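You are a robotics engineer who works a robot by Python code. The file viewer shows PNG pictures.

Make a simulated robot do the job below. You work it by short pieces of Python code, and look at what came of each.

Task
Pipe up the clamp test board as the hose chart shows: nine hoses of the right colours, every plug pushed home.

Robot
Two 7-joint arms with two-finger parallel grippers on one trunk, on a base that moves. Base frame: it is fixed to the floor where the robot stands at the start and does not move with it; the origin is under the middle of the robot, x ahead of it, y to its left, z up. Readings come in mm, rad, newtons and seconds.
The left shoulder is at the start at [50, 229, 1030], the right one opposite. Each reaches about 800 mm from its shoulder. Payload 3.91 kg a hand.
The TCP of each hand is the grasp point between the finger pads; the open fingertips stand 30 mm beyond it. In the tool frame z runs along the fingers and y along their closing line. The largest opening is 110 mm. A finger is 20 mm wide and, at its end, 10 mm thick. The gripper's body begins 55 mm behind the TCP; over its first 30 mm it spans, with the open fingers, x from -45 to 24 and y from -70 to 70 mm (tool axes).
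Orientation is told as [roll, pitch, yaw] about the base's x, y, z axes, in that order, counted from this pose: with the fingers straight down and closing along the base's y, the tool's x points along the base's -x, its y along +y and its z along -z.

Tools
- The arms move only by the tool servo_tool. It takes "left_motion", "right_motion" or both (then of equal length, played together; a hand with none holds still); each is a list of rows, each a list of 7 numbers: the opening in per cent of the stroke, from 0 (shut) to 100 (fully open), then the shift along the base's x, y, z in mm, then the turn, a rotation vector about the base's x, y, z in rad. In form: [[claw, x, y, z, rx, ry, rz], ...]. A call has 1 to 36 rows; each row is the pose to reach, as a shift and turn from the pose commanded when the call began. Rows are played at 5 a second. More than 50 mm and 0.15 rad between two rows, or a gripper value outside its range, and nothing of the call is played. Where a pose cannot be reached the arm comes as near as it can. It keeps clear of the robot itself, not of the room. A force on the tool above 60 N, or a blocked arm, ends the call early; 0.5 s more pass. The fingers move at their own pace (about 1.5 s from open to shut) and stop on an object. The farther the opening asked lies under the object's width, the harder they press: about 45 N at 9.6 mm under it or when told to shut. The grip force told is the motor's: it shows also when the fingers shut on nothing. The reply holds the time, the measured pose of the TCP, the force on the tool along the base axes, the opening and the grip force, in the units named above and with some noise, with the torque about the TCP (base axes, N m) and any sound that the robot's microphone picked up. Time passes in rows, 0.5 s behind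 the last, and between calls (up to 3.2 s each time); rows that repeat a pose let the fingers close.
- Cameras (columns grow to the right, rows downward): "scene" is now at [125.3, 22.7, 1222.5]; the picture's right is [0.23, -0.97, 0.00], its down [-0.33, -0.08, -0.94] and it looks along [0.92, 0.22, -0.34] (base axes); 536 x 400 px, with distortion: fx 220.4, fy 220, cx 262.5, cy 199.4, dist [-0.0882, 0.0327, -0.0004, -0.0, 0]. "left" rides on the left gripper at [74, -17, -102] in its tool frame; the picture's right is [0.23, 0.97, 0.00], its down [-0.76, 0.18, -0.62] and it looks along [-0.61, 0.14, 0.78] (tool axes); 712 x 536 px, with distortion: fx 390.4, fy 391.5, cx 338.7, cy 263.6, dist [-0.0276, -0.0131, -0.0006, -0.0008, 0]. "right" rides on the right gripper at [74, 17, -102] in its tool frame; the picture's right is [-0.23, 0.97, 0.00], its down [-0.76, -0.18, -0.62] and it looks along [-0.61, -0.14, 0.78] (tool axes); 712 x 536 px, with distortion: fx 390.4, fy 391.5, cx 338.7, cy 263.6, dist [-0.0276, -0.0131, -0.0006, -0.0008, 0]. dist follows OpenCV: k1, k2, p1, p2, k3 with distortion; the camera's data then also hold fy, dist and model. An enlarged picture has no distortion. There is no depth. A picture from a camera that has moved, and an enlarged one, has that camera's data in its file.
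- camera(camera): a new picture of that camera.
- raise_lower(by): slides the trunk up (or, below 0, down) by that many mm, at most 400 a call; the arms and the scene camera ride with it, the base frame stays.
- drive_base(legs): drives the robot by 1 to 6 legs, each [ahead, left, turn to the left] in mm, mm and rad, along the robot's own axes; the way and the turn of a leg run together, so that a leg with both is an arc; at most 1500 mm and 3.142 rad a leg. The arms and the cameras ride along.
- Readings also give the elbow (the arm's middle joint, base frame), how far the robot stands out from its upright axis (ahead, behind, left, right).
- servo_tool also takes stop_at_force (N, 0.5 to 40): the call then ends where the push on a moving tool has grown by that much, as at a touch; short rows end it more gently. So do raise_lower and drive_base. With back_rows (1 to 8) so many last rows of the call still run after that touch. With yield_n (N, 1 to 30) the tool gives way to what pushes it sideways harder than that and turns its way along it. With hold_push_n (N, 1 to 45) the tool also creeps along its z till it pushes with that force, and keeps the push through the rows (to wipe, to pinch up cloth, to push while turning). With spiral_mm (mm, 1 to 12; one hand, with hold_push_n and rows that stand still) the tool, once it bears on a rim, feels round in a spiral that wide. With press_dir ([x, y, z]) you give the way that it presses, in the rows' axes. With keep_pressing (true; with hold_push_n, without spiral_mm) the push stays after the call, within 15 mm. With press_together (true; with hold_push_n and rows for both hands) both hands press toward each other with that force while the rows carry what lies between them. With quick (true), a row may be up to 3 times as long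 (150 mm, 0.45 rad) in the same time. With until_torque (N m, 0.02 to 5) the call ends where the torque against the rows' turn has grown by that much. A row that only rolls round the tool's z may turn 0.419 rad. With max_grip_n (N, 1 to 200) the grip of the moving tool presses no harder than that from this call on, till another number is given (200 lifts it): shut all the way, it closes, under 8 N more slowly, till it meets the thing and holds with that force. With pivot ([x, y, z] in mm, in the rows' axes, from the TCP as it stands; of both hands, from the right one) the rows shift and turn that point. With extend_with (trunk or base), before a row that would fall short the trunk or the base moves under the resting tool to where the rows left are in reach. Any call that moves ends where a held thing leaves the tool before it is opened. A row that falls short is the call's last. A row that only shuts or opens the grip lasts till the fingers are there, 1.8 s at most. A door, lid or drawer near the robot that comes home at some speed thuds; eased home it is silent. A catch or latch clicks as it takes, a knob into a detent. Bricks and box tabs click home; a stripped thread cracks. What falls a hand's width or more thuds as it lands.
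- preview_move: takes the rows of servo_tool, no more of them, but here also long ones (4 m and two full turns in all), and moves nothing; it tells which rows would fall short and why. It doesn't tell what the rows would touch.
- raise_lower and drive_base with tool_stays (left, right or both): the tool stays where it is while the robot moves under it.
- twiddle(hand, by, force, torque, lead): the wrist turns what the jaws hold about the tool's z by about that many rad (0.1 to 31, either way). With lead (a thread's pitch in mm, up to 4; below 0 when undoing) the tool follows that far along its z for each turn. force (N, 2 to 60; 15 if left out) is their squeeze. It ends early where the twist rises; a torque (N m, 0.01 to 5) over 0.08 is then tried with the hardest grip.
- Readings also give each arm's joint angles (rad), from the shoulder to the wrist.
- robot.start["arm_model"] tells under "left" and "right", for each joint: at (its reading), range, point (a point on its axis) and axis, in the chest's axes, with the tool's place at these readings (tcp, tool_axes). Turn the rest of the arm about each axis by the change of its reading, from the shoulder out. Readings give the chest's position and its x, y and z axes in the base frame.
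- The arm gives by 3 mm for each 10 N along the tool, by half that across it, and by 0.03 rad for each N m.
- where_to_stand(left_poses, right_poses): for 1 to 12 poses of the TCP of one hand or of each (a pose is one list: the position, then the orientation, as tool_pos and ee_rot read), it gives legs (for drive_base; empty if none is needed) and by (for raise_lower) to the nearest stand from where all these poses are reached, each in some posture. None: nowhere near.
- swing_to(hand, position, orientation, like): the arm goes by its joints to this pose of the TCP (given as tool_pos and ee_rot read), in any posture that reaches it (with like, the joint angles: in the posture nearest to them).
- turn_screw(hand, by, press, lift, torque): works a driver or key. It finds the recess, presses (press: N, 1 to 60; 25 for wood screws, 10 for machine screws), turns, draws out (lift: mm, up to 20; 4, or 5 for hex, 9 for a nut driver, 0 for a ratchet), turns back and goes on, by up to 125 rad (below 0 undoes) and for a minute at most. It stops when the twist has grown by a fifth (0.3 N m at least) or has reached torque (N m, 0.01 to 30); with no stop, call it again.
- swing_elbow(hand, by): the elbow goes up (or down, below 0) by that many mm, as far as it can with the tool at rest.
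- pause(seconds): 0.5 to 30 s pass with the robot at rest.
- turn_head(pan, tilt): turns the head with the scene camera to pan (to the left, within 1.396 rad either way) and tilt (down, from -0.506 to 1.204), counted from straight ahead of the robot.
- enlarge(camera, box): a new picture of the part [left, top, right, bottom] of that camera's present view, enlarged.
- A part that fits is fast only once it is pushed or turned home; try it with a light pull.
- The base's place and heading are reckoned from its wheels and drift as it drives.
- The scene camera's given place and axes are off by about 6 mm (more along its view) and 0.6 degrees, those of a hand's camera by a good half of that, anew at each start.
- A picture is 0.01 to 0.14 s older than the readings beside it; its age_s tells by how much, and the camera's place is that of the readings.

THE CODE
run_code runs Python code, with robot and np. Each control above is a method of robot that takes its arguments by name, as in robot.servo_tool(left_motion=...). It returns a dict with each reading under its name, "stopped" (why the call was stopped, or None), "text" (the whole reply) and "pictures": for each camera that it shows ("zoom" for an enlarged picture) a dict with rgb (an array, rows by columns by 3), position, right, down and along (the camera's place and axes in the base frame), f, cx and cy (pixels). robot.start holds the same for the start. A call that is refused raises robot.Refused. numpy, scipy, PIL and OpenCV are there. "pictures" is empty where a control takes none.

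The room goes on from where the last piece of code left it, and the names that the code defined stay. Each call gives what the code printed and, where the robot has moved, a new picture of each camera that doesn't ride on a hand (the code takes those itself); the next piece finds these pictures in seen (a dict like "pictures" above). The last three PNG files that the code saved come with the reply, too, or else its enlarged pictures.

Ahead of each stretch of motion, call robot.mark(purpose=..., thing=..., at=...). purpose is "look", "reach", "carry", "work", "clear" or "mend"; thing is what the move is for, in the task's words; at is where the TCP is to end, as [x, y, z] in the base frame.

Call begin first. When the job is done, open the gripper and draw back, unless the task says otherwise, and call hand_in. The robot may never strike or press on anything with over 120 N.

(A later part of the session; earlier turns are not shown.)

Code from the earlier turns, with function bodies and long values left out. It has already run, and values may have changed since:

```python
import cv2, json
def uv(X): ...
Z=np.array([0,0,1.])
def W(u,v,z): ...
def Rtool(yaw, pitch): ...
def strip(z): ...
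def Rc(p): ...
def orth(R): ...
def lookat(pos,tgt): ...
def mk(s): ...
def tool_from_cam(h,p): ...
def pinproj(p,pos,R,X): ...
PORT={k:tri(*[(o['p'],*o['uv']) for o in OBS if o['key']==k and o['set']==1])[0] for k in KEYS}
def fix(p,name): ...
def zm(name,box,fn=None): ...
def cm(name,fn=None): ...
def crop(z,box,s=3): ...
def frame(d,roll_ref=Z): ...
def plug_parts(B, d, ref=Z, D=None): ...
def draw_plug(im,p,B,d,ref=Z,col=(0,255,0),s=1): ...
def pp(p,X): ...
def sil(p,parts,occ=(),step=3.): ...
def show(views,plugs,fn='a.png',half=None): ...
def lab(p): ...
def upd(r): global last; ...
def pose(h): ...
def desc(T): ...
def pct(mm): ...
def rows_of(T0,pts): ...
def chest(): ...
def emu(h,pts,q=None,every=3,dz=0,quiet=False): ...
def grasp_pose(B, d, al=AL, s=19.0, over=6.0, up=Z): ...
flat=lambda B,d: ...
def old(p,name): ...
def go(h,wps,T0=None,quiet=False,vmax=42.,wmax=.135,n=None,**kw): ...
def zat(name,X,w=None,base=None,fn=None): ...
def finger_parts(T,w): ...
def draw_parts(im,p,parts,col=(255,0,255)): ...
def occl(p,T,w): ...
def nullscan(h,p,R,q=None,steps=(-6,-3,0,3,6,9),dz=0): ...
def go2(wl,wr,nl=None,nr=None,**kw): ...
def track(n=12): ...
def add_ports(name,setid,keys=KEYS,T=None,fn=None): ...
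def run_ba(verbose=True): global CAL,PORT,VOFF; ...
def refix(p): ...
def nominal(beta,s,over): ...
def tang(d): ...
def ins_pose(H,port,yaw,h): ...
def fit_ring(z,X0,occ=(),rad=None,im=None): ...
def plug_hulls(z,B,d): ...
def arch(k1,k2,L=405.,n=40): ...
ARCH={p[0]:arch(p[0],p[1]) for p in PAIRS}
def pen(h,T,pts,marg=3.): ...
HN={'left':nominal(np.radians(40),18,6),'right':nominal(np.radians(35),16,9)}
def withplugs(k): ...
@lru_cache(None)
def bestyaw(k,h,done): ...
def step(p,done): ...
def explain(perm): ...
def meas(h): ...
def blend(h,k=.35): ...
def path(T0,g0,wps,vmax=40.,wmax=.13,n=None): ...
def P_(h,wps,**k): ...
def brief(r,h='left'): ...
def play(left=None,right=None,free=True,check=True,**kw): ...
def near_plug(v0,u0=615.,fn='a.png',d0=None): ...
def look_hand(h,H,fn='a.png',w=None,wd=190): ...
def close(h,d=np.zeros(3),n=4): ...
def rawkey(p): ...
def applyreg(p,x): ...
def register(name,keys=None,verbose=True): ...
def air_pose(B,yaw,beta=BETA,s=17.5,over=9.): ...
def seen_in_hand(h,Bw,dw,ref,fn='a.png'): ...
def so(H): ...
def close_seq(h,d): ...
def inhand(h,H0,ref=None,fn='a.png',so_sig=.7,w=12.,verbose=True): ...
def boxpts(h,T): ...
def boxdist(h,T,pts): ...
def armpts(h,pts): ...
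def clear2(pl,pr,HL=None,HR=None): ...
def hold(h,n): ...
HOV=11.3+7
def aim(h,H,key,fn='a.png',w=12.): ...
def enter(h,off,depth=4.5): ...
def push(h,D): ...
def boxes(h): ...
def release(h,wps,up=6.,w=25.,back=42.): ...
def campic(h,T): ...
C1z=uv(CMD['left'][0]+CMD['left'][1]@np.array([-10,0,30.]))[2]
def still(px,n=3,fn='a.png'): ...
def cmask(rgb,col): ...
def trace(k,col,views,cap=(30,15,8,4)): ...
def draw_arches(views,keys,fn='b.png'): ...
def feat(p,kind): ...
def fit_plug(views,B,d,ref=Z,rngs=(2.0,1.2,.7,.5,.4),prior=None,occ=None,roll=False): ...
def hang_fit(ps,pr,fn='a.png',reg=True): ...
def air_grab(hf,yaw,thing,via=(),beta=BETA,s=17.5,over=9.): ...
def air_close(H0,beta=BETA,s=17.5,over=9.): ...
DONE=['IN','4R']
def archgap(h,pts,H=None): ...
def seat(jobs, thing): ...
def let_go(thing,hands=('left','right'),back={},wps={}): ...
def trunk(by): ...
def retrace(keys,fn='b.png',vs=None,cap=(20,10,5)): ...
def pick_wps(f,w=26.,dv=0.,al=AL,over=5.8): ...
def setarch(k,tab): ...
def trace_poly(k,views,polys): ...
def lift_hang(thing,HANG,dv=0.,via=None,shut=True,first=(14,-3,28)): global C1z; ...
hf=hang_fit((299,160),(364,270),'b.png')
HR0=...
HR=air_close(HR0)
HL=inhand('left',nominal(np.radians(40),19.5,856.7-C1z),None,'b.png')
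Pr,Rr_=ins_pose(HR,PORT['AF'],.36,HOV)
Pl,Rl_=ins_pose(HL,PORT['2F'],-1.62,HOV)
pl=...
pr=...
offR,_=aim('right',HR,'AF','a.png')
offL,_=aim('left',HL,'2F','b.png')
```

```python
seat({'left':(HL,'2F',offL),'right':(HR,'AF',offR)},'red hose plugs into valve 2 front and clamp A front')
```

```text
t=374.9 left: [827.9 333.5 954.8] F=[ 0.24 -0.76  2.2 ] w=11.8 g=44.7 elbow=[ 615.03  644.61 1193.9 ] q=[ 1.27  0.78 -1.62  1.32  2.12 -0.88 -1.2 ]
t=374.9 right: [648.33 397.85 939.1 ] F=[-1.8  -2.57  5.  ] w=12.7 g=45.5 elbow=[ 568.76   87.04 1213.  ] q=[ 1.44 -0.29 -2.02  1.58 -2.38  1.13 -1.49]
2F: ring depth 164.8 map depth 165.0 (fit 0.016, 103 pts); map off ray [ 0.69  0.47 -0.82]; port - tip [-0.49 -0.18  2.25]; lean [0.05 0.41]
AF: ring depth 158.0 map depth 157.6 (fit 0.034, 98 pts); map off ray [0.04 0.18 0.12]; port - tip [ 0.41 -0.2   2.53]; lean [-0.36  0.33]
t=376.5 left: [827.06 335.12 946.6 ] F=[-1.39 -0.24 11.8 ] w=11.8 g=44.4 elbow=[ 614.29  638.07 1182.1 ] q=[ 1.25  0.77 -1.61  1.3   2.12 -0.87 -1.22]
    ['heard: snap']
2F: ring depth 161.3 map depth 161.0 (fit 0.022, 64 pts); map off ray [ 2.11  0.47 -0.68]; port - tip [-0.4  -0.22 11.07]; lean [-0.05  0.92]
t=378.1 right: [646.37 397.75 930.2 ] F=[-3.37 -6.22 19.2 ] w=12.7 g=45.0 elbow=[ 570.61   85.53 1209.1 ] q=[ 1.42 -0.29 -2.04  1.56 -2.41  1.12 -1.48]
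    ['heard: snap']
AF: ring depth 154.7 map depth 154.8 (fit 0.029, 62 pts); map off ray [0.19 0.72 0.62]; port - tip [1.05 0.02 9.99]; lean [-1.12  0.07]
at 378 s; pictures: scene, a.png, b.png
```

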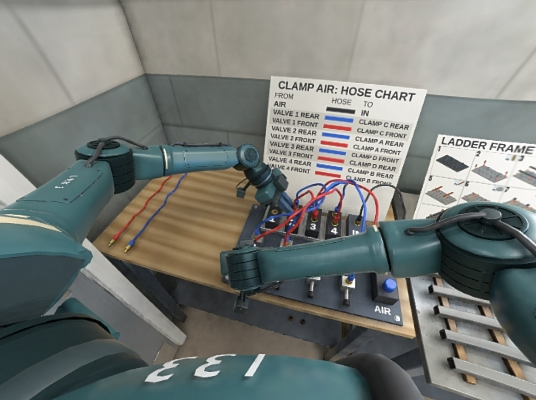

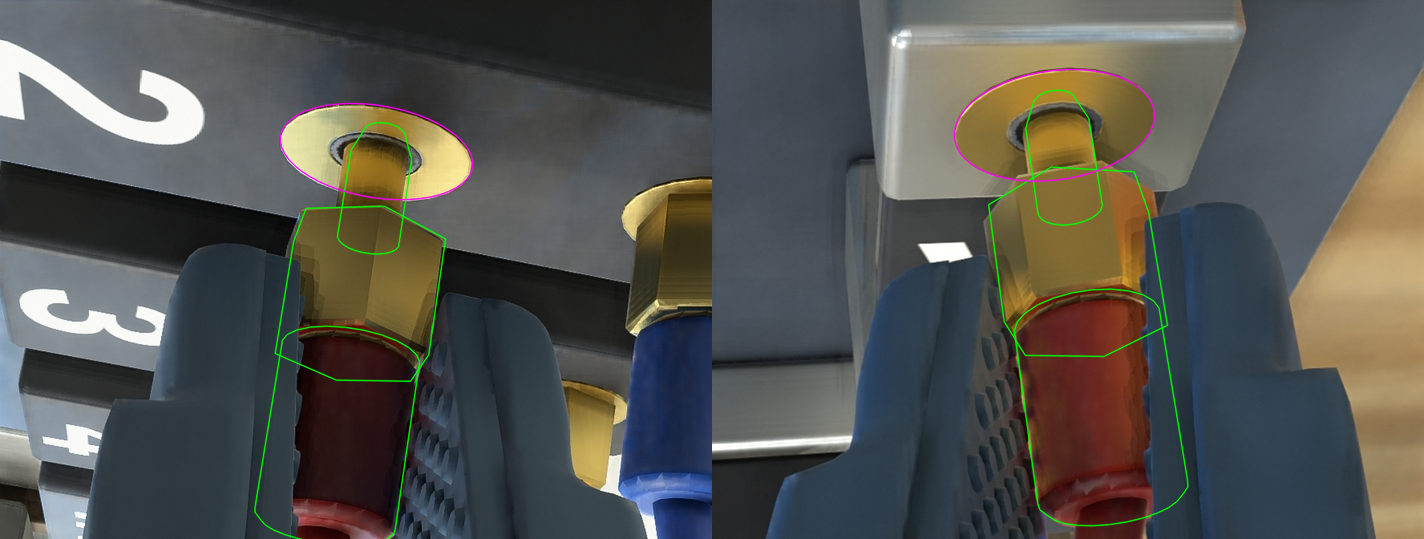

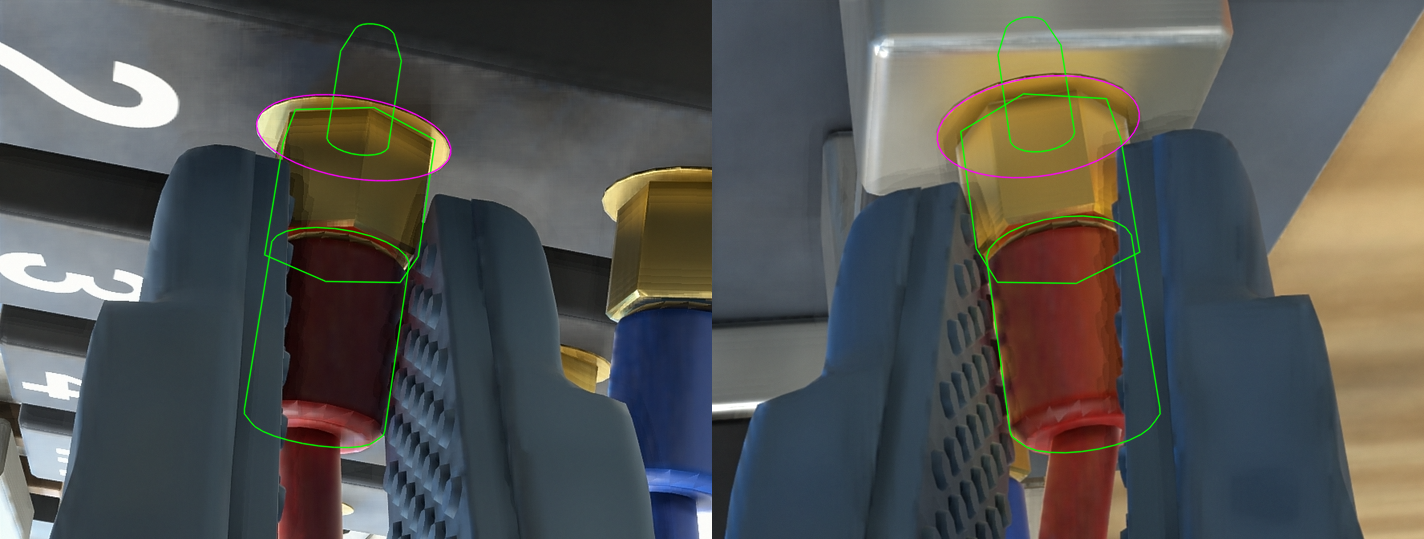

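```python
DONE.append('2F')
let_go('red hose, valve 2 front to clamp A front')
COL='blue';f=near_plug(780,619)
wp,Pg=pick_wps(f,26,dv=-.7)
wp[0]=(Pg+W(10,-3,30),wp[0][1],26,32)
pl=P_('left',[(W(838,460,1030),Rtool(-1.25,-.35),26),(W(805,625,1000),Rtool(-.42,.35),26),(W(712,745,940),Rtool(-.08,.78),26)]+wp)
READY4=(W(625,150,1208),Rtool(.55,-.55),44)
pr=P_('right',[(W(600,365,1060),Rtool(.4,-.6),30),(W(610,270,1165),Rtool(.5,-.58),38),READY4])
q,mx,me=emu('left',pl,every=4);emu('right',pr);clear2(pl,pr);archgap('left',pl);archgap('right',pr)
print(pp(campic('right',READY4),[W(770,240,1140)]))
```

```text
left unload 8.487203688620525
right unload 9.641758277305712
t=380.2 left: [831.04 361.79 979.8 ] F=[ 1.08  0.56 -0.2 ] w=25.3 g=0.1 elbow=[ 608.26  661.55 1209.6 ] q=[ 1.33  0.85 -1.63  1.36  2.13 -0.93 -1.2 ]
    off command [ 0.93 -0.36  0.8 ]
t=380.2 right: [625.82 391.08 965.3 ] F=[-0.73 -0.02 -0.3 ] w=24.8 g=0.0 elbow=[ 570.95   77.56 1232.1 ] q=[ 1.5  -0.26 -1.97  1.71 -2.35  1.2  -1.45]
    off command [-0.54  0.82 -0.41]
plug [615.91 778.75 856.5 ] [1.   0.02 0.  ] 0.125 [array([615.91, 778.74]), array([615.91, 778.75]), array([615.88, 778.75])]
0 [831.16 369.53 985.37] elbow [ 604.6   666.41 1212.54] [ 1.35  0.87 -1.64  1.39  2.11 -0.94 -1.15] err 0.001
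4 [ 837.99  462.8  1029.99] elbow [ 581.64  699.92 1266.31] [ 1.63  1.01 -1.82  1.54  1.8  -1.09 -0.59] err 0.000
8 [ 828.69  542.58 1021.05] elbow [ 584.9   695.84 1277.09] [ 1.7   0.99 -1.92  1.41  1.75 -1.37 -0.26] err 0.000
12 [804.64 626.13 999.7 ] elbow [ 592.77  687.29 1270.91] [ 1.67  0.96 -2.03  1.19  1.76 -1.6  -0.03] err 0.000
16 [713.69 743.65 941.06] elbow [ 585.26  692.55 1222.1 ] [ 1.42  0.97 -2.13  0.8   1.91 -1.8  -0.15] err 0.000
20 [649.77 778.39 883.  ] elbow [ 568.36  701.05 1187.19] [ 1.22  1.   -2.15  0.71  1.99 -1.73 -0.2 ] err 0.001
22 [649.77 778.39 877.84] elbow [ 570.08  697.57 1182.27] [ 1.2   0.98 -2.14  0.68  2.   -1.73 -0.22] err 0.000
0 [621.79 389.88 977.52] elbow [ 574.45   74.91 1238.92] [ 1.52 -0.26 -1.95  1.74 -2.33  1.23 -1.45] err 0.001
3 [ 600.39  355.37 1078.53] elbow [ 574.64   27.85 1301.2 ] [ 1.71 -0.1  -1.74  2.   -2.13  1.33 -1.52] err 0.000
6 [ 610.45  266.01 1167.31] elbow [ 540.03  -83.29 1345.81] [ 1.85  0.28 -1.56  2.19 -1.85  1.3  -1.84] err 0.000
9 [ 623.4   162.27 1206.06] elbow [ 471.99 -181.52 1340.81] [ 1.88  0.66 -1.48  2.24 -1.63  1.28 -2.23] err 0.000
10 [ 625.  150. 1208.] elbow [ 462.87 -190.72 1337.91] [ 1.88  0.71 -1.47  2.25 -1.61  1.28 -2.28] err 0.001
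gap [131, 147, 163, 171, 185, 210, 242, 278, 321, 358, 385, 404, 415, 428, 440, 447, 447, 458, 464, 464, 461, 459, 459] | left elbow v max 706
left arch gap (min,row,end) {'IN': (210, 0, 594), '4R': (68, 0, 397), '4F': (83, 0, 397), '3F': (86, 0, 467), '3R': (87, 0, 473), '2R': (29, 0, 317), '2F': (26, 0, 315)} rows 23
right arch gap (min,row,end) {'IN': (147, 10, 147), '4R': (97, 0, 195), '4F': (52, 0, 188), '3F': (165, 10, 165), '3R': (132, 7, 145), '2R': (80, 0, 218), '2F': (15, 0, 229)} rows 11
[[371.5  248.58]]
at 380 s; pictures: scene, a.png
```

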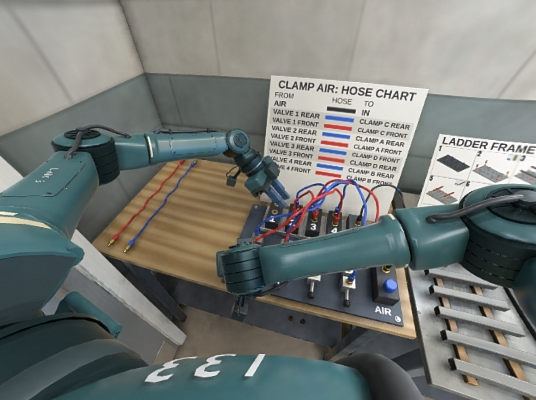

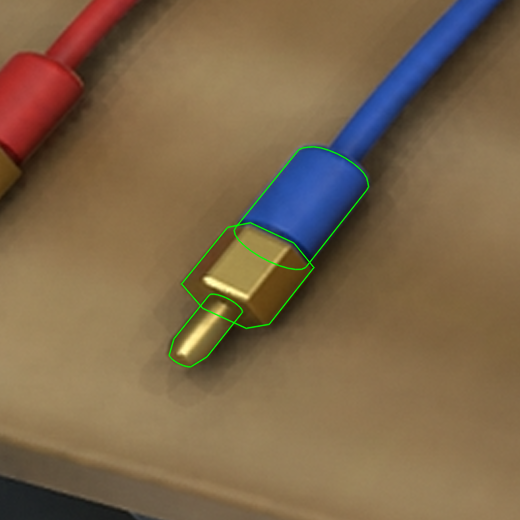

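```python
robot.mark(purpose='reach',thing='blue hose for valve 1 rear, near plug',at=[float(a) for a in Pg])
r=play(left=pl,right=pr)
look_hand('left',nominal(np.radians(40),18.5,6.1));
Z1=zm('scene',[235,160,385,300],'b.png');Z2=zm('right',[130,0,500,270],'c.png')
```

```text
t=385.0 left: [649.32 778.26 877.5 ] F=[2.37 0.13 1.4 ] w=25.3 g=0.1 elbow=[ 571.25  697.92 1182.8 ] q=[ 1.19  0.98 -2.13  0.68  2.   -1.73 -0.22]
    off command [ 0.28 -0.21 -0.09]
t=385.0 right: [ 624.58  148.94 1209.6 ] F=[-0.19  0.26  0.  ] w=43.0 g=0.0 elbow=[ 462.69 -193.7  1334.1 ] q=[ 1.86  0.71 -1.45  2.25 -1.61  1.29 -2.28]
    off command [-0.99 -0.53  1.67]
at 385 s; pictures: scene, a.png, b.png, c.png
```

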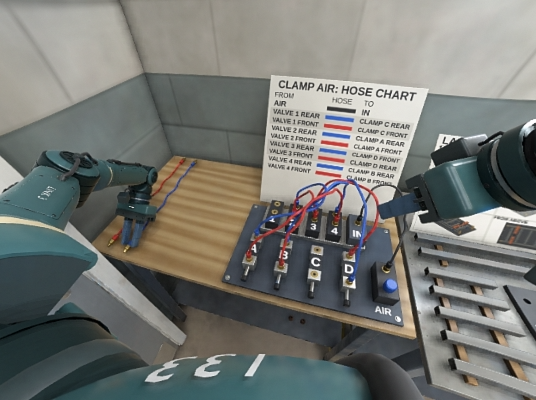

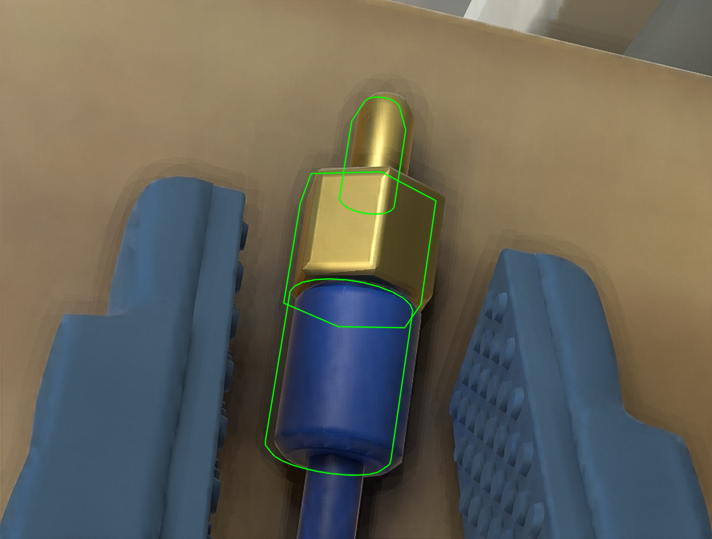

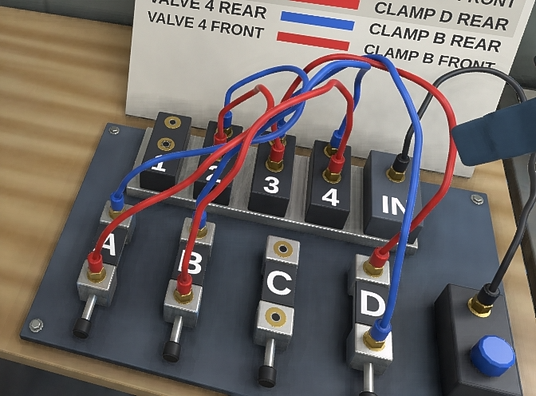

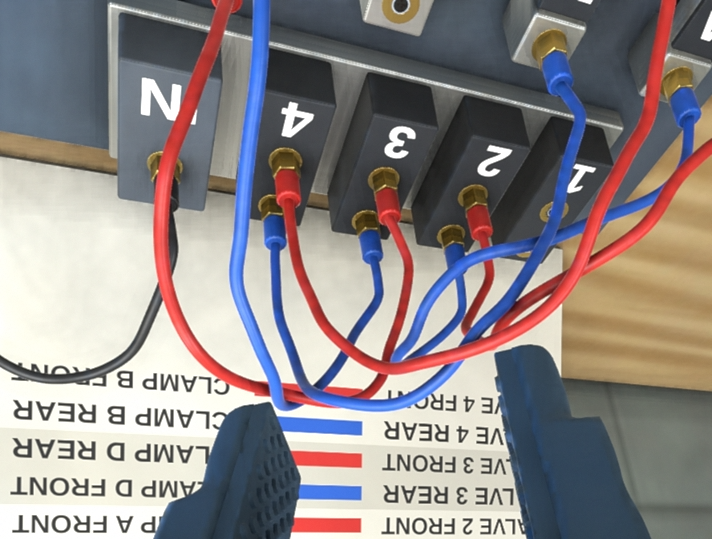

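```python
def trace_m(k,views,polys):
    vv=[]
    for p,pl_ in zip(views,polys):
        im=np.zeros_like(p['rgb']);cv2.polylines(im,[np.array(pl_,np.int32)],False,(255,0,0),2);q=dict(p);q['rgb']=im;vv.append(q)
    ARCH[k]=trace(k,'red',vv,cap=(60,30,15,8));print(k,np.array([uv(a) for a in ARCH[k][::5]]).round().T)
trace_m('3R',[Z1,Z2],[[(283,130),(300,100),(340,70),(372,58),(395,72),(415,115),(414,170),(402,230),(392,290),(380,328)],[(372,262),(378,292),(345,352),(310,395),(285,407),(272,385),(245,320),(237,280),(250,150),(260,50),(262,0)]])
trace_m('4F',[Z1,Z2],[[(340,160),(350,115),(335,85),(290,100),(250,130),(225,180),(197,230),(186,280)],[(288,205),(300,290),(335,345),(385,367),(460,355),(530,322),(575,275),(610,190),(652,105),(668,0)]])
trace_m('2F',[Z1,Z2],[[(219,130),(226,105),(258,88),(272,100),(262,125),(215,162),(160,195),(110,225),(97,255)],[(483,235),(490,280),(468,330),(490,332),(530,300),(590,265),(640,225),(680,175),(711,145)]])
draw_arches([Z1,Z2],['3R','4F','2F'],'c.png')
for y in (-.1,0,.1,.2,.3):
    P0,R0_=ins_pose(HN['right'],PORT['CR'],y,0);print(y,end=' ');archgap('right',[(P0+Z*t,R0_,0) for t in (150,100,50,20,0)])
HANG3=(W(722,352,1488),Rtool(-1.2,-.68),0)
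via=[(W(760,735,975),Rtool(0,.63),0),(W(840,660,1150),Rtool(0,.2),0),(W(852,603,1250),Rtool(-.1,-.1),0,20),(W(815,520,1390),Rtool(-.52,-.42),0,34),(W(765,435,1470),Rtool(-.88,-.58),0,32)]
lift_hang('blue hose for valve 1 rear',HANG3,dv=.4,via=via)
```

```text
3R [[ 863.  854.  848.  832.  793.  752.  712.  678.  663.]
 [ 253.  243.  219.  191.  163.  152.  153.  153.  149.]
 [ 938.  986. 1029. 1065. 1065. 1037. 1006.  969.  922.]]
4F [[ 828.  829.  821.  788.  751.  717.  687.  667.  662.]
 [ 194.  195.  212.  228.  261.  288.  304.  316.  319.]
 [ 938.  988. 1034. 1067. 1076. 1054. 1017.  973.  922.]]
2F [[ 827.  828.  803.  757.  709.  670.  657.  659.  662.]
 [ 314.  309.  300.  309.  307.  332.  369.  392.  404.]
 [ 938.  987. 1024. 1036. 1045. 1042. 1014.  969.  922.]]
-0.1 right arch gap (min,row,end) {'IN': (100, 1, 117), '4R': (19, 3, 21), '4F': (-7, 2, -2), '3F': (44, 4, 44), '3R': (22, 4, 22), '2R': (16, 3, 26), '2F': (10, 2, 10)} rows 5
0 right arch gap (min,row,end) {'IN': (96, 1, 114), '4R': (21, 0, 26), '4F': (-5, 2, 4), '3F': (40, 4, 40), '3R': (19, 4, 19), '2R': (20, 3, 31), '2F': (13, 2, 15)} rows 5
0.1 right arch gap (min,row,end) {'IN': (93, 1, 109), '4R': (23, 0, 31), '4F': (-3, 2, 8), '3F': (37, 4, 37), '3R': (14, 4, 14), '2R': (26, 3, 36), '2F': (15, 2, 21)} rows 5
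0.2 right arch gap (min,row,end) {'IN': (90, 1, 103), '4R': (24, 0, 36), '4F': (2, 2, 13), '3F': (35, 4, 35), '3R': (7, 4, 7), '2R': (31, 3, 40), '2F': (17, 2, 27)} rows 5
0.3 right arch gap (min,row,end) {'IN': (87, 1, 98), '4R': (26, 0, 42), '4F': (4, 2, 18), '3F': (31, 4, 31), '3R': (1, 4, 1), '2R': (33, 1, 45), '2F': (19, 2, 32)} rows 5
0 [651.22 778.56 883.04] elbow [ 569.24  699.73 1185.35] [ 1.21  0.99 -2.14  0.7   1.99 -1.74 -0.21] err 0.000
7 [ 806.52  700.49 1054.14] elbow [ 591.22  688.51 1279.74] [ 1.72  0.96 -2.04  0.84  1.88 -1.81  0.02] err 0.000
14 [ 850.77  621.62 1218.46] elbow [ 564.87  699.73 1346.35] [ 2.09  0.99 -1.92  1.16  1.79 -1.75  0.26] err 0.000
21 [ 812.32  514.81 1396.44] elbow [ 541.06  695.33 1396.77] [ 2.35  0.95 -1.7   1.35  1.88 -1.73  0.11] err 0.000
28 [ 725.85  359.77 1487.8 ] elbow [ 556.63  650.67 1431.32] [ 2.37  0.76 -1.46  1.37  2.2  -1.62 -0.09] err 0.000
29 [ 722.  352. 1488.] elbow [ 558.26  648.5  1431.46] [ 2.36  0.76 -1.45  1.38  2.21 -1.61 -0.1 ] err 0.000
elbow max 704.2707221112709 0.0007844968001335768
t=386.4 left: [649.47 780.09 877.8 ] F=[ 0.09 -0.29  0.5 ] w=12.1 g=45.0 elbow=[ 570.25  693.82 1181.5 ] q=[ 1.18  0.98 -2.13  0.66  2.   -1.73 -0.23]
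    off command [ 0.28  1.21 -0.16]
C1z 850.8049205292057
t=392.8 left: [ 720.22  351.2  1487.1 ] F=[ 0.45  0.25 -1.1 ] w=12.1 g=44.9 elbow=[ 560.44  648.91 1429.8 ] q=[ 2.35  0.76 -1.43  1.39  2.2  -1.61 -0.09]
    off command [-1.23 -1.26 -0.03]
[ 766.15  236.92 1141.99] [337.31 169.47] [367.65 249.45]
at 416 s; pictures: scene, c.png, b.png, a.png
```

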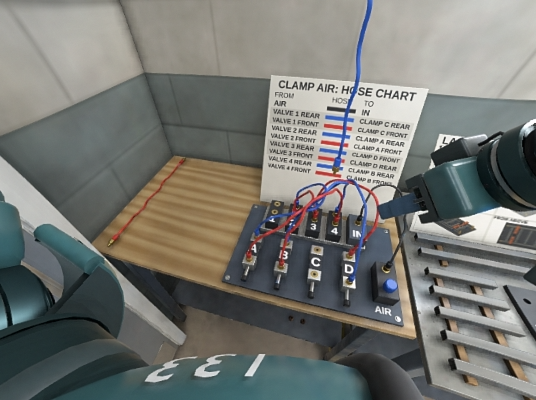

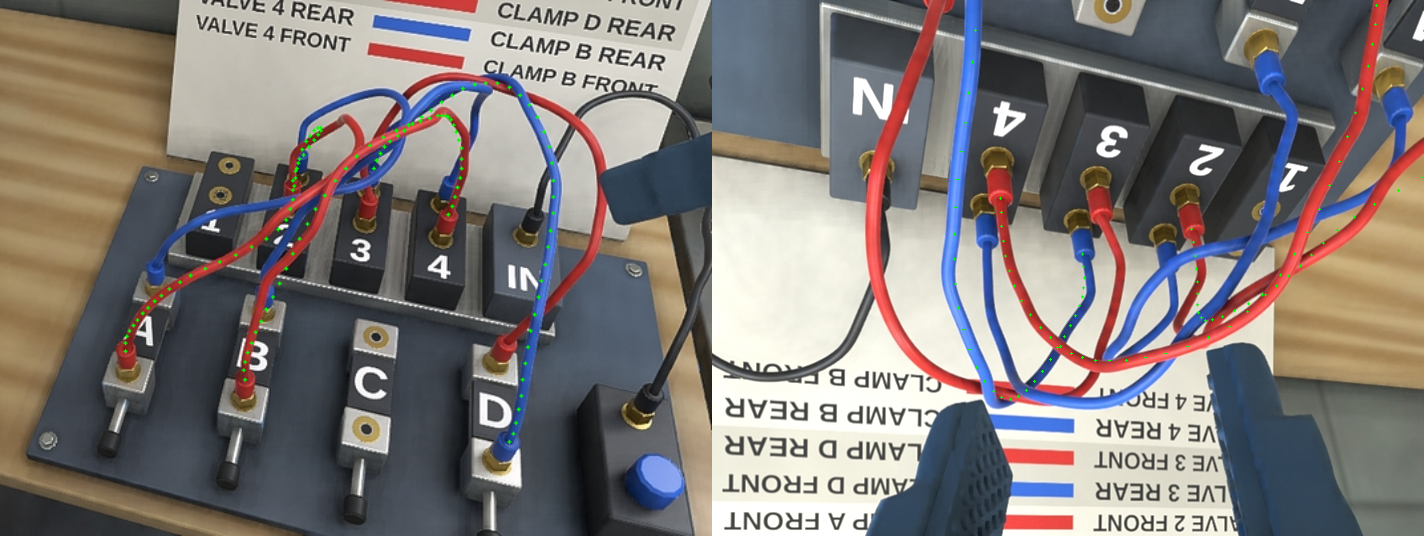

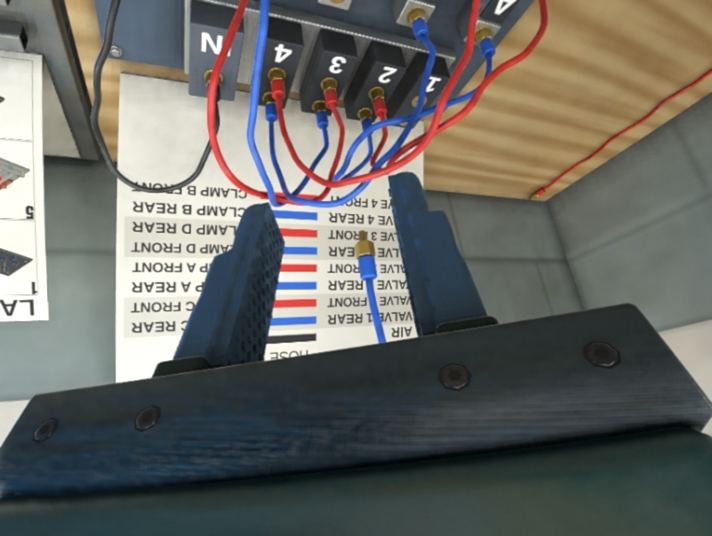

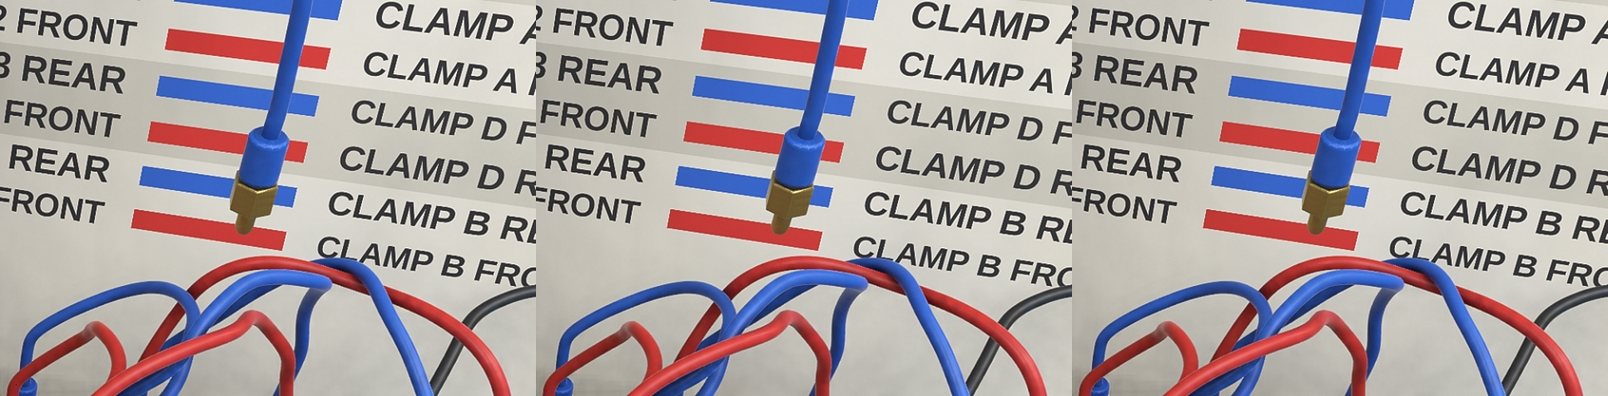

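```python
hf=hang_fit((336,167),(366,255),'b.png')
print(hf)
```

```text
scene registered on ['CF', 'CR', '1F'] [-0.07  0.01  0.07  0.15 -0.13 -0.03] rms 0.05
right no ports
rough [ 774.64  239.46 1142.33] [0.7, 0.7]
   [ 775.76  239.32 1132.82] [ 0.01 -0.    1.  ] 0.087
   [ 775.81  239.35 1132.79] [ 0. -0.  1.] 0.086
   [ 775.82  239.35 1132.82] [ 0. -0.  1.] 0.081
(array([ 811.86,   -7.85, 1132.82]), array([ 0., -0.,  1.]), array([0.75, 0.66, 0.  ]), 0.08071593912455298)
at 416 s; pictures: b.png
```

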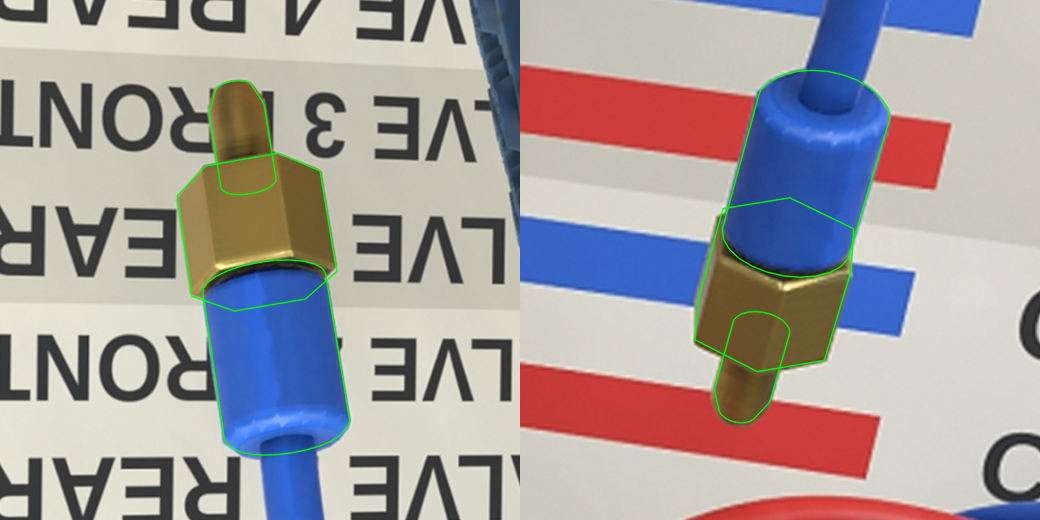

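```python
HR0=air_grab(hf,.3,'blue hose for clamp C rear, hanging plug')
print(HR0)
```

```text
gap [224, 208, 187, 167, 151, 138, 127, 122, 121] | left elbow v max 648
t=418.6 right: [ 760.5  234.2 1167.9] F=[-1.1   0.17  0.8 ] w=34.9 g=0.0 elbow=[ 548.68  -77.97 1322.1 ] q=[ 1.77  0.26 -1.59  1.72 -1.9   1.24 -2.09]
    off command [ 0.42  0.57 -1.01]
right no ports
by map   [ 7.72 -1.07 38.04] 35.0
by image [ 7.5   0.28 38.84] 35.1 0.066
s,over (17.0199745720993, 9.568976319387119) y -0.39503974787854734
(array([ 7.61, -0.4 , 38.44]), array([-0.57, -0.01, -0.82]), array([-0.57,  0.72,  0.39]))
at 419 s; pictures: scene, a.png
```

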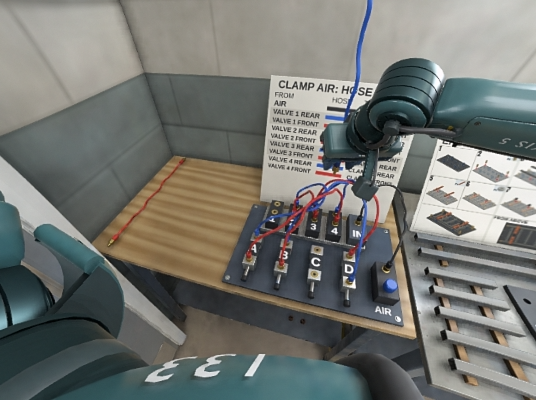

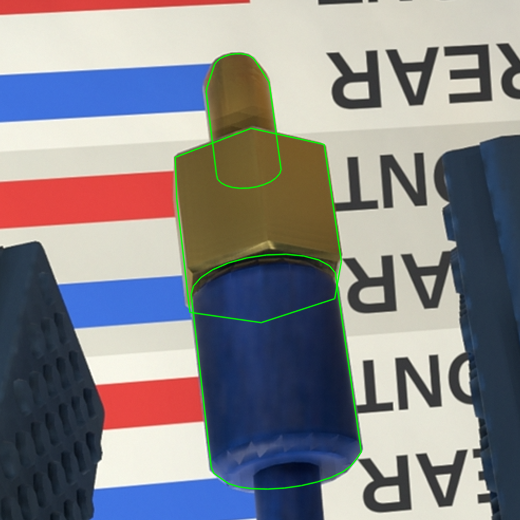

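```python
HR=air_close(HR0)
HL=inhand('left',nominal(np.radians(40),19,856.7-C1z),None,'b.png')
zm('scene',[215,150,415,330],'c.png')
print(ARCH.keys() if hasattr(ARCH,'keys') else ARCH); print(DONE); print({k:uv(v) for k,v in PORT.items()})
```

```text
t=420.2 right: [ 760.53  234.42 1168.2 ] F=[-0.22  0.35  0.  ] w=12.8 g=44.8 elbow=[ 548.5   -77.09 1319.9 ] q=[ 1.77  0.26 -1.59  1.72 -1.9   1.24 -2.09]
    off command [ 0.26  0.57 -0.34]
right in hand [ 7.88  0.43 39.06] ang 34.9 s,over [17.66  9.48] (prior [17.02  9.57] ) res [0.06 0.06 0.07]
left in hand [ 7.16 -0.01 40.85] ang 40.3 s,over [19.38  6.07] (prior [19.   5.9] ) res [0.07 0.06 0.07]
dict_keys(['1R', '1F', '2R', '2F', '3R', '3F', '4R', '4F', 'IN'])
['IN', '4R', '4F', '3F', '3R', '2R', '2F']
{'AF': array([663.25, 403.72, 893.66]), 'AR': array([736.28, 403.64, 893.67]), 'BF': array([663.19, 318.71, 893.67]), 'BR': array([736.21, 318.63, 893.67]), 'CF': array([663.1 , 233.72, 893.66]), 'CR': array([736.15, 233.59, 893.67]), 'DF': array([663.02, 148.7 , 893.68]), 'DR': array([736.05, 148.65, 893.67]), 'AIR': array([715.97,  58.72, 899.84]), '1F': array([828.29, 373.55, 909.65]), '1R': array([863.33, 373.54, 909.62]), '2F': array([828.23, 313.52, 909.65]), '2R': array([863.31, 313.53, 909.65]), '3F': array([828.21, 253.54, 909.66]), '3R': array([863.24, 253.48, 909.65]), '4F': array([828.19, 193.51, 909.65]), '4R': array([863.11, 193.47, 909.65]), 'IN': array([846.05, 128.45, 909.71])}
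at 420 s; pictures: scene, a.png, b.png, c.png
```

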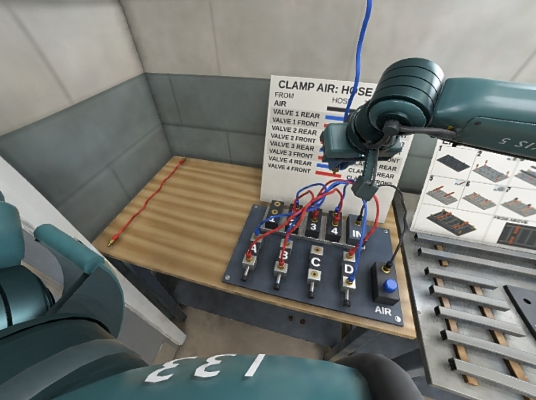

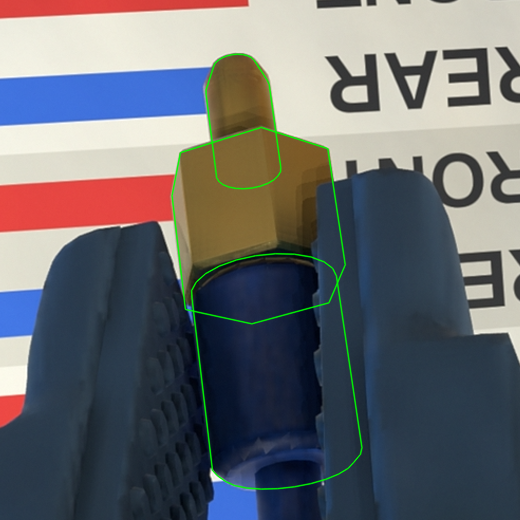

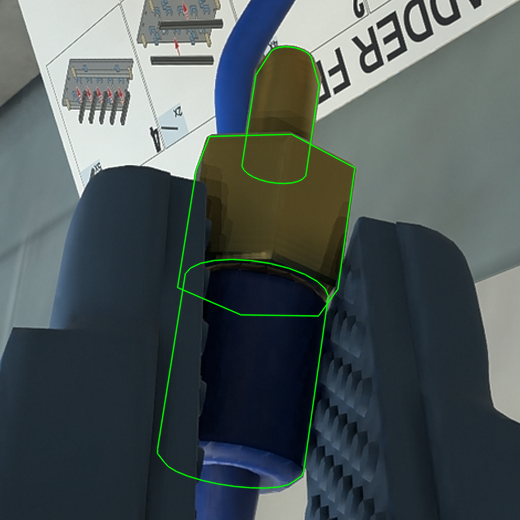

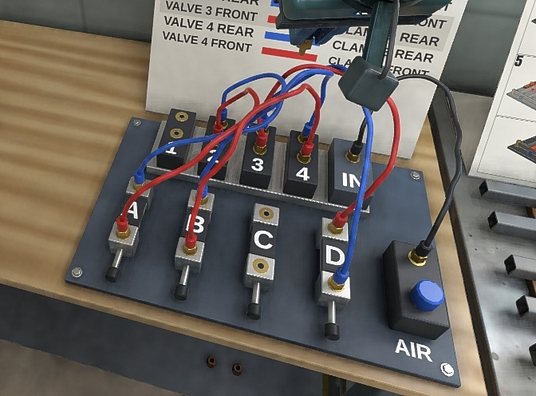

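```python
for k in DONE: print(k,np.round(np.array([uv(p) for p in ARCH[k][::max(1,len(ARCH[k])//9)]])).astype(int).tolist())
for yaw in (0,.1,.2,.3,.4,.5):
    Pr,Rr_=ins_pose(HR,PORT['CR'],yaw,HOV)
    print('yaw',yaw);archgap('right',[(Pr,Rr_,0),(Pr-Z*14,Rr_,0)])
for yaw in (-1.3,-1.45,-1.6,-1.7):
    Pl,Rl_=ins_pose(HL,PORT['1R'],yaw,HOV)
    print('yaw',yaw);archgap('left',[(Pl,Rl_,0),(Pl-Z*14,Rl_,0)])
    bp=np.array([uv(p) for p in boxpts('left',(Pl,Rl_,0))]);g=(912+(bp[:,2]-850)*np.tan(np.radians(22))-bp[:,0])*np.cos(np.radians(22));print('chart gap',g[bp[:,1]<456].min())
```

```text
IN [[846, 128, 938], [847, 129, 978], [845, 128, 1019], [834, 122, 1057], [810, 109, 1086], [776, 91, 1096], [743, 73, 1081], [722, 62, 1048], [715, 58, 1009], [715, 58, 968], [716, 59, 928]]
4R [[863, 194, 938], [862, 190, 978], [861, 192, 1018], [849, 203, 1053], [824, 224, 1076], [792, 247, 1080], [766, 271, 1063], [753, 294, 1035], [746, 311, 1000], [738, 319, 961], [735, 319, 922]]
4F [[828, 194, 938], [829, 194, 978], [827, 204, 1017], [810, 218, 1050], [780, 233, 1071], [751, 261, 1076], [723, 284, 1061], [698, 298, 1033], [677, 308, 1000], [665, 318, 963], [662, 319, 922]]
3F [[828, 254, 938], [831, 253, 978], [835, 243, 1016], [835, 227, 1053], [825, 201, 1082], [805, 168, 1089], [780, 144, 1071], [759, 133, 1039], [745, 135, 1001], [738, 144, 962], [735, 149, 922]]
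3R [[863, 253, 938], [856, 247, 977], [849, 230, 1012], [845, 208, 1046], [825, 185, 1069], [793, 163, 1065], [760, 153, 1043], [728, 152, 1019], [698, 154, 992], [673, 152, 960], [663, 149, 922]]
2R [[864, 314, 946], [868, 303, 982], [861, 278, 1011], [840, 259, 1036], [805, 252, 1048], [773, 265, 1035], [748, 293, 1031], [741, 326, 1014], [740, 358, 992], [737, 385, 965], [735, 401, 930]]
2F [[827, 314, 938], [829, 311, 977], [818, 302, 1012], [786, 302, 1031], [748, 310, 1037], [709, 307, 1045], [675, 324, 1045], [659, 356, 1028], [657, 379, 997], [660, 396, 960], [662, 404, 922]]
yaw 0
right arch gap (min,row,end) {'IN': (110, 0, 112), '4R': (24, 0, 25), '4F': (0, 0, 2), '3F': (41, 1, 41), '3R': (19, 1, 19), '2R': (20, 0, 27), '2F': (13, 0, 15)} rows 2
yaw 0.1
right arch gap (min,row,end) {'IN': (105, 0, 107), '4R': (30, 0, 30), '4F': (5, 0, 7), '3F': (38, 1, 38), '3R': (14, 1, 14), '2R': (25, 0, 32), '2F': (17, 0, 20)} rows 2
yaw 0.2
right arch gap (min,row,end) {'IN': (100, 0, 102), '4R': (35, 0, 36), '4F': (8, 0, 12), '3F': (36, 1, 36), '3R': (7, 1, 7), '2R': (31, 0, 37), '2F': (21, 0, 25)} rows 2
yaw 0.3
right arch gap (min,row,end) {'IN': (95, 0, 96), '4R': (41, 0, 41), '4F': (12, 0, 16), '3F': (32, 1, 32), '3R': (0, 1, 0), '2R': (36, 0, 42), '2F': (25, 0, 30)} rows 2
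yaw 0.4
right arch gap (min,row,end) {'IN': (89, 0, 91), '4R': (47, 0, 47), '4F': (16, 0, 21), '3F': (28, 1, 28), '3R': (-4, 1, -4), '2R': (42, 0, 47), '2F': (30, 0, 35)} rows 2
yaw 0.5
right arch gap (min,row,end) {'IN': (83, 1, 83), '4R': (52, 0, 53), '4F': (20, 0, 24), '3F': (23, 1, 23), '3R': (-9, 1, -9), '2R': (47, 0, 52), '2F': (34, 0, 41)} rows 2
yaw -1.3
left arch gap (min,row,end) {'IN': (229, 0, 229), '4R': (88, 1, 88), '4F': (123, 0, 126), '3F': (104, 0, 105), '3R': (106, 1, 106), '2R': (48, 0, 48), '2F': (46, 0, 46)} rows 2
chart gap 57.558973994854085
yaw -1.45
left arch gap (min,row,end) {'IN': (233, 0, 233), '4R': (96, 1, 96), '4F': (131, 0, 134), '3F': (107, 0, 108), '3R': (110, 1, 110), '2R': (49, 0, 50), '2F': (49, 0, 49)} rows 2
chart gap 53.514734867397564
yaw -1.6
left arch gap (min,row,end) {'IN': (236, 0, 236), '4R': (105, 1, 105), '4F': (139, 0, 142), '3F': (111, 0, 111), '3R': (111, 1, 111), '2R': (50, 0, 50), '2F': (52, 0, 52)} rows 2
chart gap 42.765656661821716
yaw -1.7
left arch gap (min,row,end) {'IN': (236, 0, 236), '4R': (110, 0, 110), '4F': (145, 0, 148), '3F': (113, 0, 114), '3R': (110, 1, 110), '2R': (49, 0, 49), '2F': (55, 0, 55)} rows 2
chart gap 36.27024168521356
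at 420 s; pictures: none, as the robot has not moved
```

```python
Pl,Rl_=ins_pose(HL,PORT['1R'],-1.5,HOV);Pr,Rr_=ins_pose(HR,PORT['CR'],.17,HOV)
pl=P_('left',[(W(835,395,1340),Rtool(-1.45,-.66),0,38),(Pl+W(4,15,190),Rl_,0,40),(Pl+W(0,3,55),Rl_,0,36),(Pl+Z*12,Rl_,0,22),(Pl,Rl_,0,10)])
pr=hold('right',2)+P_('right',[(Pr+W(-8,-12,195),Rr_,0,22),(Pr+W(-16,-10,110),Rr_,0,22),(Pr+W(-6,-3,45),Rr_,0,22),(Pr+Z*15,Rr_,0,18),(Pr,Rr_,0,10)])
print(len(pl),len(pr),uv(Pl),uv(Pr))
clear2(pl,pr,HL,HR);print(emu('left',pl));print(emu('right',pr));archgap('left',pl);archgap('right',pr)
for i in range(max(len(pl),len(pr))): print(i,uv(pl[min(i,len(pl)-1)][0]),uv(pr[min(i,len(pr)-1)][0]))
```

```text
19 17 [861.86 394.44 963.72] [720.58 230.49 948.52]
gap [122, 128, 142, 156, 174, 179, 182, 183, 184, 182, 176, 167, 158, 150, 149, 142, 138, 137, 137] | left elbow v max 683
span [329, 313, 293, 283, 282, 278, 274, 271, 267, 260, 250, 236, 221, 207, 199, 193, 191, 190, 190]
0 [ 730.01  354.71 1481.2 ] elbow [ 562.86  649.24 1425.3 ] [ 2.33  0.76 -1.43  1.38  2.2  -1.61 -0.13] err 0.001
3 [ 800.46  381.17 1407.91] elbow [ 585.79  654.82 1384.3 ] [ 2.13  0.8  -1.46  1.28  2.18 -1.58 -0.46] err 0.000
6 [ 843.32  398.77 1309.8 ] elbow [ 598.44  664.5  1338.11] [ 1.93  0.86 -1.49  1.27  2.17 -1.49 -0.74] err 0.000
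9 [ 864.23  408.64 1190.  ] elbow [ 598.12  679.39 1286.85] [ 1.7   0.93 -1.53  1.32  2.15 -1.3  -0.93] err 0.000
12 [ 863.62  403.74 1075.55] elbow [ 597.9   680.79 1243.57] [ 1.49  0.93 -1.57  1.35  2.14 -1.09 -1.07] err 0.000
15 [861.86 395.04 988.57] elbow [ 603.2   667.34 1208.04] [ 1.33  0.88 -1.59  1.28  2.15 -0.95 -1.18] err 0.000
18 [861.86 394.44 963.72] elbow [ 604.59  661.68 1196.6 ] [ 1.28  0.85 -1.59  1.23  2.15 -0.93 -1.23] err 0.000
(array([ 1.28,  0.85, -1.59,  1.23,  2.15, -0.93, -1.23]), np.float64(682.5073458821261), np.float64(0.0005904832823075633))
0 [ 760.39  234.9  1168.69] elbow [ 548.93  -77.71 1321.01] [ 1.77  0.25 -1.59  1.72 -1.9   1.24 -2.08] err 0.000
3 [ 737.16  226.45 1162.02] elbow [ 544.26  -88.06 1321.96] [ 1.78  0.29 -1.61  1.83 -1.93  1.28 -1.96] err 0.000
6 [ 708.19  218.77 1119.7 ] elbow [ 544.92  -93.38 1305.88] [ 1.73  0.31 -1.68  1.96 -2.05  1.31 -1.75] err 0.000
9 [ 704.86  220.95 1050.32] elbow [ 551.02  -87.92 1267.85] [ 1.61  0.28 -1.79  1.96 -2.23  1.25 -1.67] err 0.000
12 [715.8  228.15 987.57] elbow [ 555.74  -73.   1230.64] [ 1.49  0.23 -1.87  1.85 -2.37  1.18 -1.64] err 0.000
15 [720.58 230.49 950.5 ] elbow [ 555.69  -64.68 1208.5 ] [ 1.42  0.2  -1.92  1.77 -2.45  1.13 -1.62] err 0.000
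16 [720.58 230.49 948.52] elbow [ 555.59  -64.35 1207.31] [ 1.42  0.2  -1.92  1.77 -2.45  1.12 -1.62] err 0.000
(array([ 1.42,  0.2 , -1.92,  1.77, -2.45,  1.12, -1.62]), np.float64(-64.34998623989748), np.float64(0.0009586752706881558))
left arch gap (min,row,end) {'IN': (234, 16, 234), '4R': (102, 18, 102), '4F': (132, 15, 134), '3F': (108, 17, 108), '3R': (110, 18, 110), '2R': (50, 18, 50), '2F': (50, 18, 50)} rows 19
right arch gap (min,row,end) {'IN': (90, 10, 102), '4R': (33, 14, 34), '4F': (2, 13, 7), '3F': (40, 16, 40), '3R': (10, 16, 10), '2R': (28, 14, 29), '2F': (17, 13, 20)} rows 17
0 [ 730.01  354.71 1481.2 ] [ 760.39  234.9  1168.69]
1 [ 749.85  362.12 1464.  ] [ 760.39  234.9  1168.69]
2 [ 776.87  372.24 1436.92] [ 753.45  232.38 1167.14]
3 [ 800.46  381.17 1407.91] [ 737.16  226.45 1162.02]
4 [ 819.65  388.63 1377.14] [ 718.49  219.97 1151.67]
5 [ 833.49  394.34 1344.81] [ 711.31  218.51 1138.62]
6 [ 843.32  398.77 1309.8 ] [ 708.19  218.77 1119.7 ]
7 [ 852.19  402.89 1271.05] [ 705.99  219.28 1096.53]
8 [ 859.42  406.33 1230.47] [ 704.79  219.98 1072.45]
9 [ 864.23  408.64 1190.  ] [ 704.86  220.95 1050.32]
10 [ 865.85  409.43 1151.58] [ 707.68  223.16 1028.4 ]
11 [ 865.11  407.6  1113.49] [ 711.91  225.89 1007.08]
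12 [ 863.62  403.74 1075.55] [715.8  228.15 987.57]
13 [ 862.27  399.63 1040.9 ] [719.93 230.19 969.61]
14 [ 861.86  396.95 1012.43] [720.58 230.49 956.88]
15 [861.86 395.04 988.57] [720.58 230.49 950.5 ]
16 [861.86 394.44 972.48] [720.58 230.49 948.52]
17 [861.86 394.44 965.57] [720.58 230.49 948.52]
18 [861.86 394.44 963.72] [720.58 230.49 948.52]
at 420 s; pictures: none, as the robot has not moved
```

```python
pr=hold('right',3)+P_('right',[(Pr+W(-8,-12,195),Rr_,0,22),(Pr+W(-16,-10,110),Rr_,0,22),(Pr+W(-10,-5,45),Rr_,0,22),(Pr+W(-1,0,15),Rr_,0,18),(Pr,Rr_,0,10)])
clear2(pl,pr,HL,HR);archgap('right',pr)
robot.mark(purpose='carry',thing='blue hose, valve 1 rear to clamp C rear',at=[float(a) for a in Pl])
play(left=pl,right=pr)
offL,_=aim('left',HL,'1R','a.png');offR,_=aim('right',HR,'CR','b.png')
zm('scene',[215,150,415,330],'c.png')
```

```text
gap [122, 128, 136, 142, 155, 168, 170, 172, 175, 177, 177, 172, 167, 158, 147, 141, 138, 137, 137] | left elbow v max 683
span [329, 313, 291, 273, 265, 265, 260, 256, 253, 249, 243, 233, 221, 209, 198, 192, 190, 190, 190]
right arch gap (min,row,end) {'IN': (90, 11, 102), '4R': (34, 17, 34), '4F': (2, 14, 7), '3F': (40, 17, 40), '3R': (10, 17, 10), '2R': (28, 15, 29), '2F': (17, 14, 20)} rows 18
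t=424.3 left: [862.06 395.52 963.1 ] F=[-0.54  0.04  0.7 ] w=12.1 g=45.1 elbow=[ 604.25  662.26 1196.2 ] q=[ 1.27  0.85 -1.58  1.23  2.15 -0.93 -1.24]
    off command [ 0.28  0.85 -0.36]
t=424.3 right: [720.89 228.39 949.1 ] F=[-0.44  0.39 -0.2 ] w=12.8 g=44.8 elbow=[ 554.03  -65.14 1207.6 ] q=[ 1.42  0.21 -1.92  1.76 -2.45  1.11 -1.62]
    off command [ 0.1  -1.63  0.96]
1R: ring depth 169.6 map depth 169.7 (fit 0.024, 109 pts); map off ray [ 0.96  0.4  -0.39]; port - tip [-1.29 -1.2  -6.24]; lean [0.21 0.02]
CR: ring depth 163.1 map depth 163.5 (fit 0.020, 120 pts); map off ray [0.3  0.28 0.44]; port - tip [-0.42  1.09 -8.26]; lean [ 0.15 -0.74]
at 424 s; pictures: scene, a.png, b.png, c.png
```

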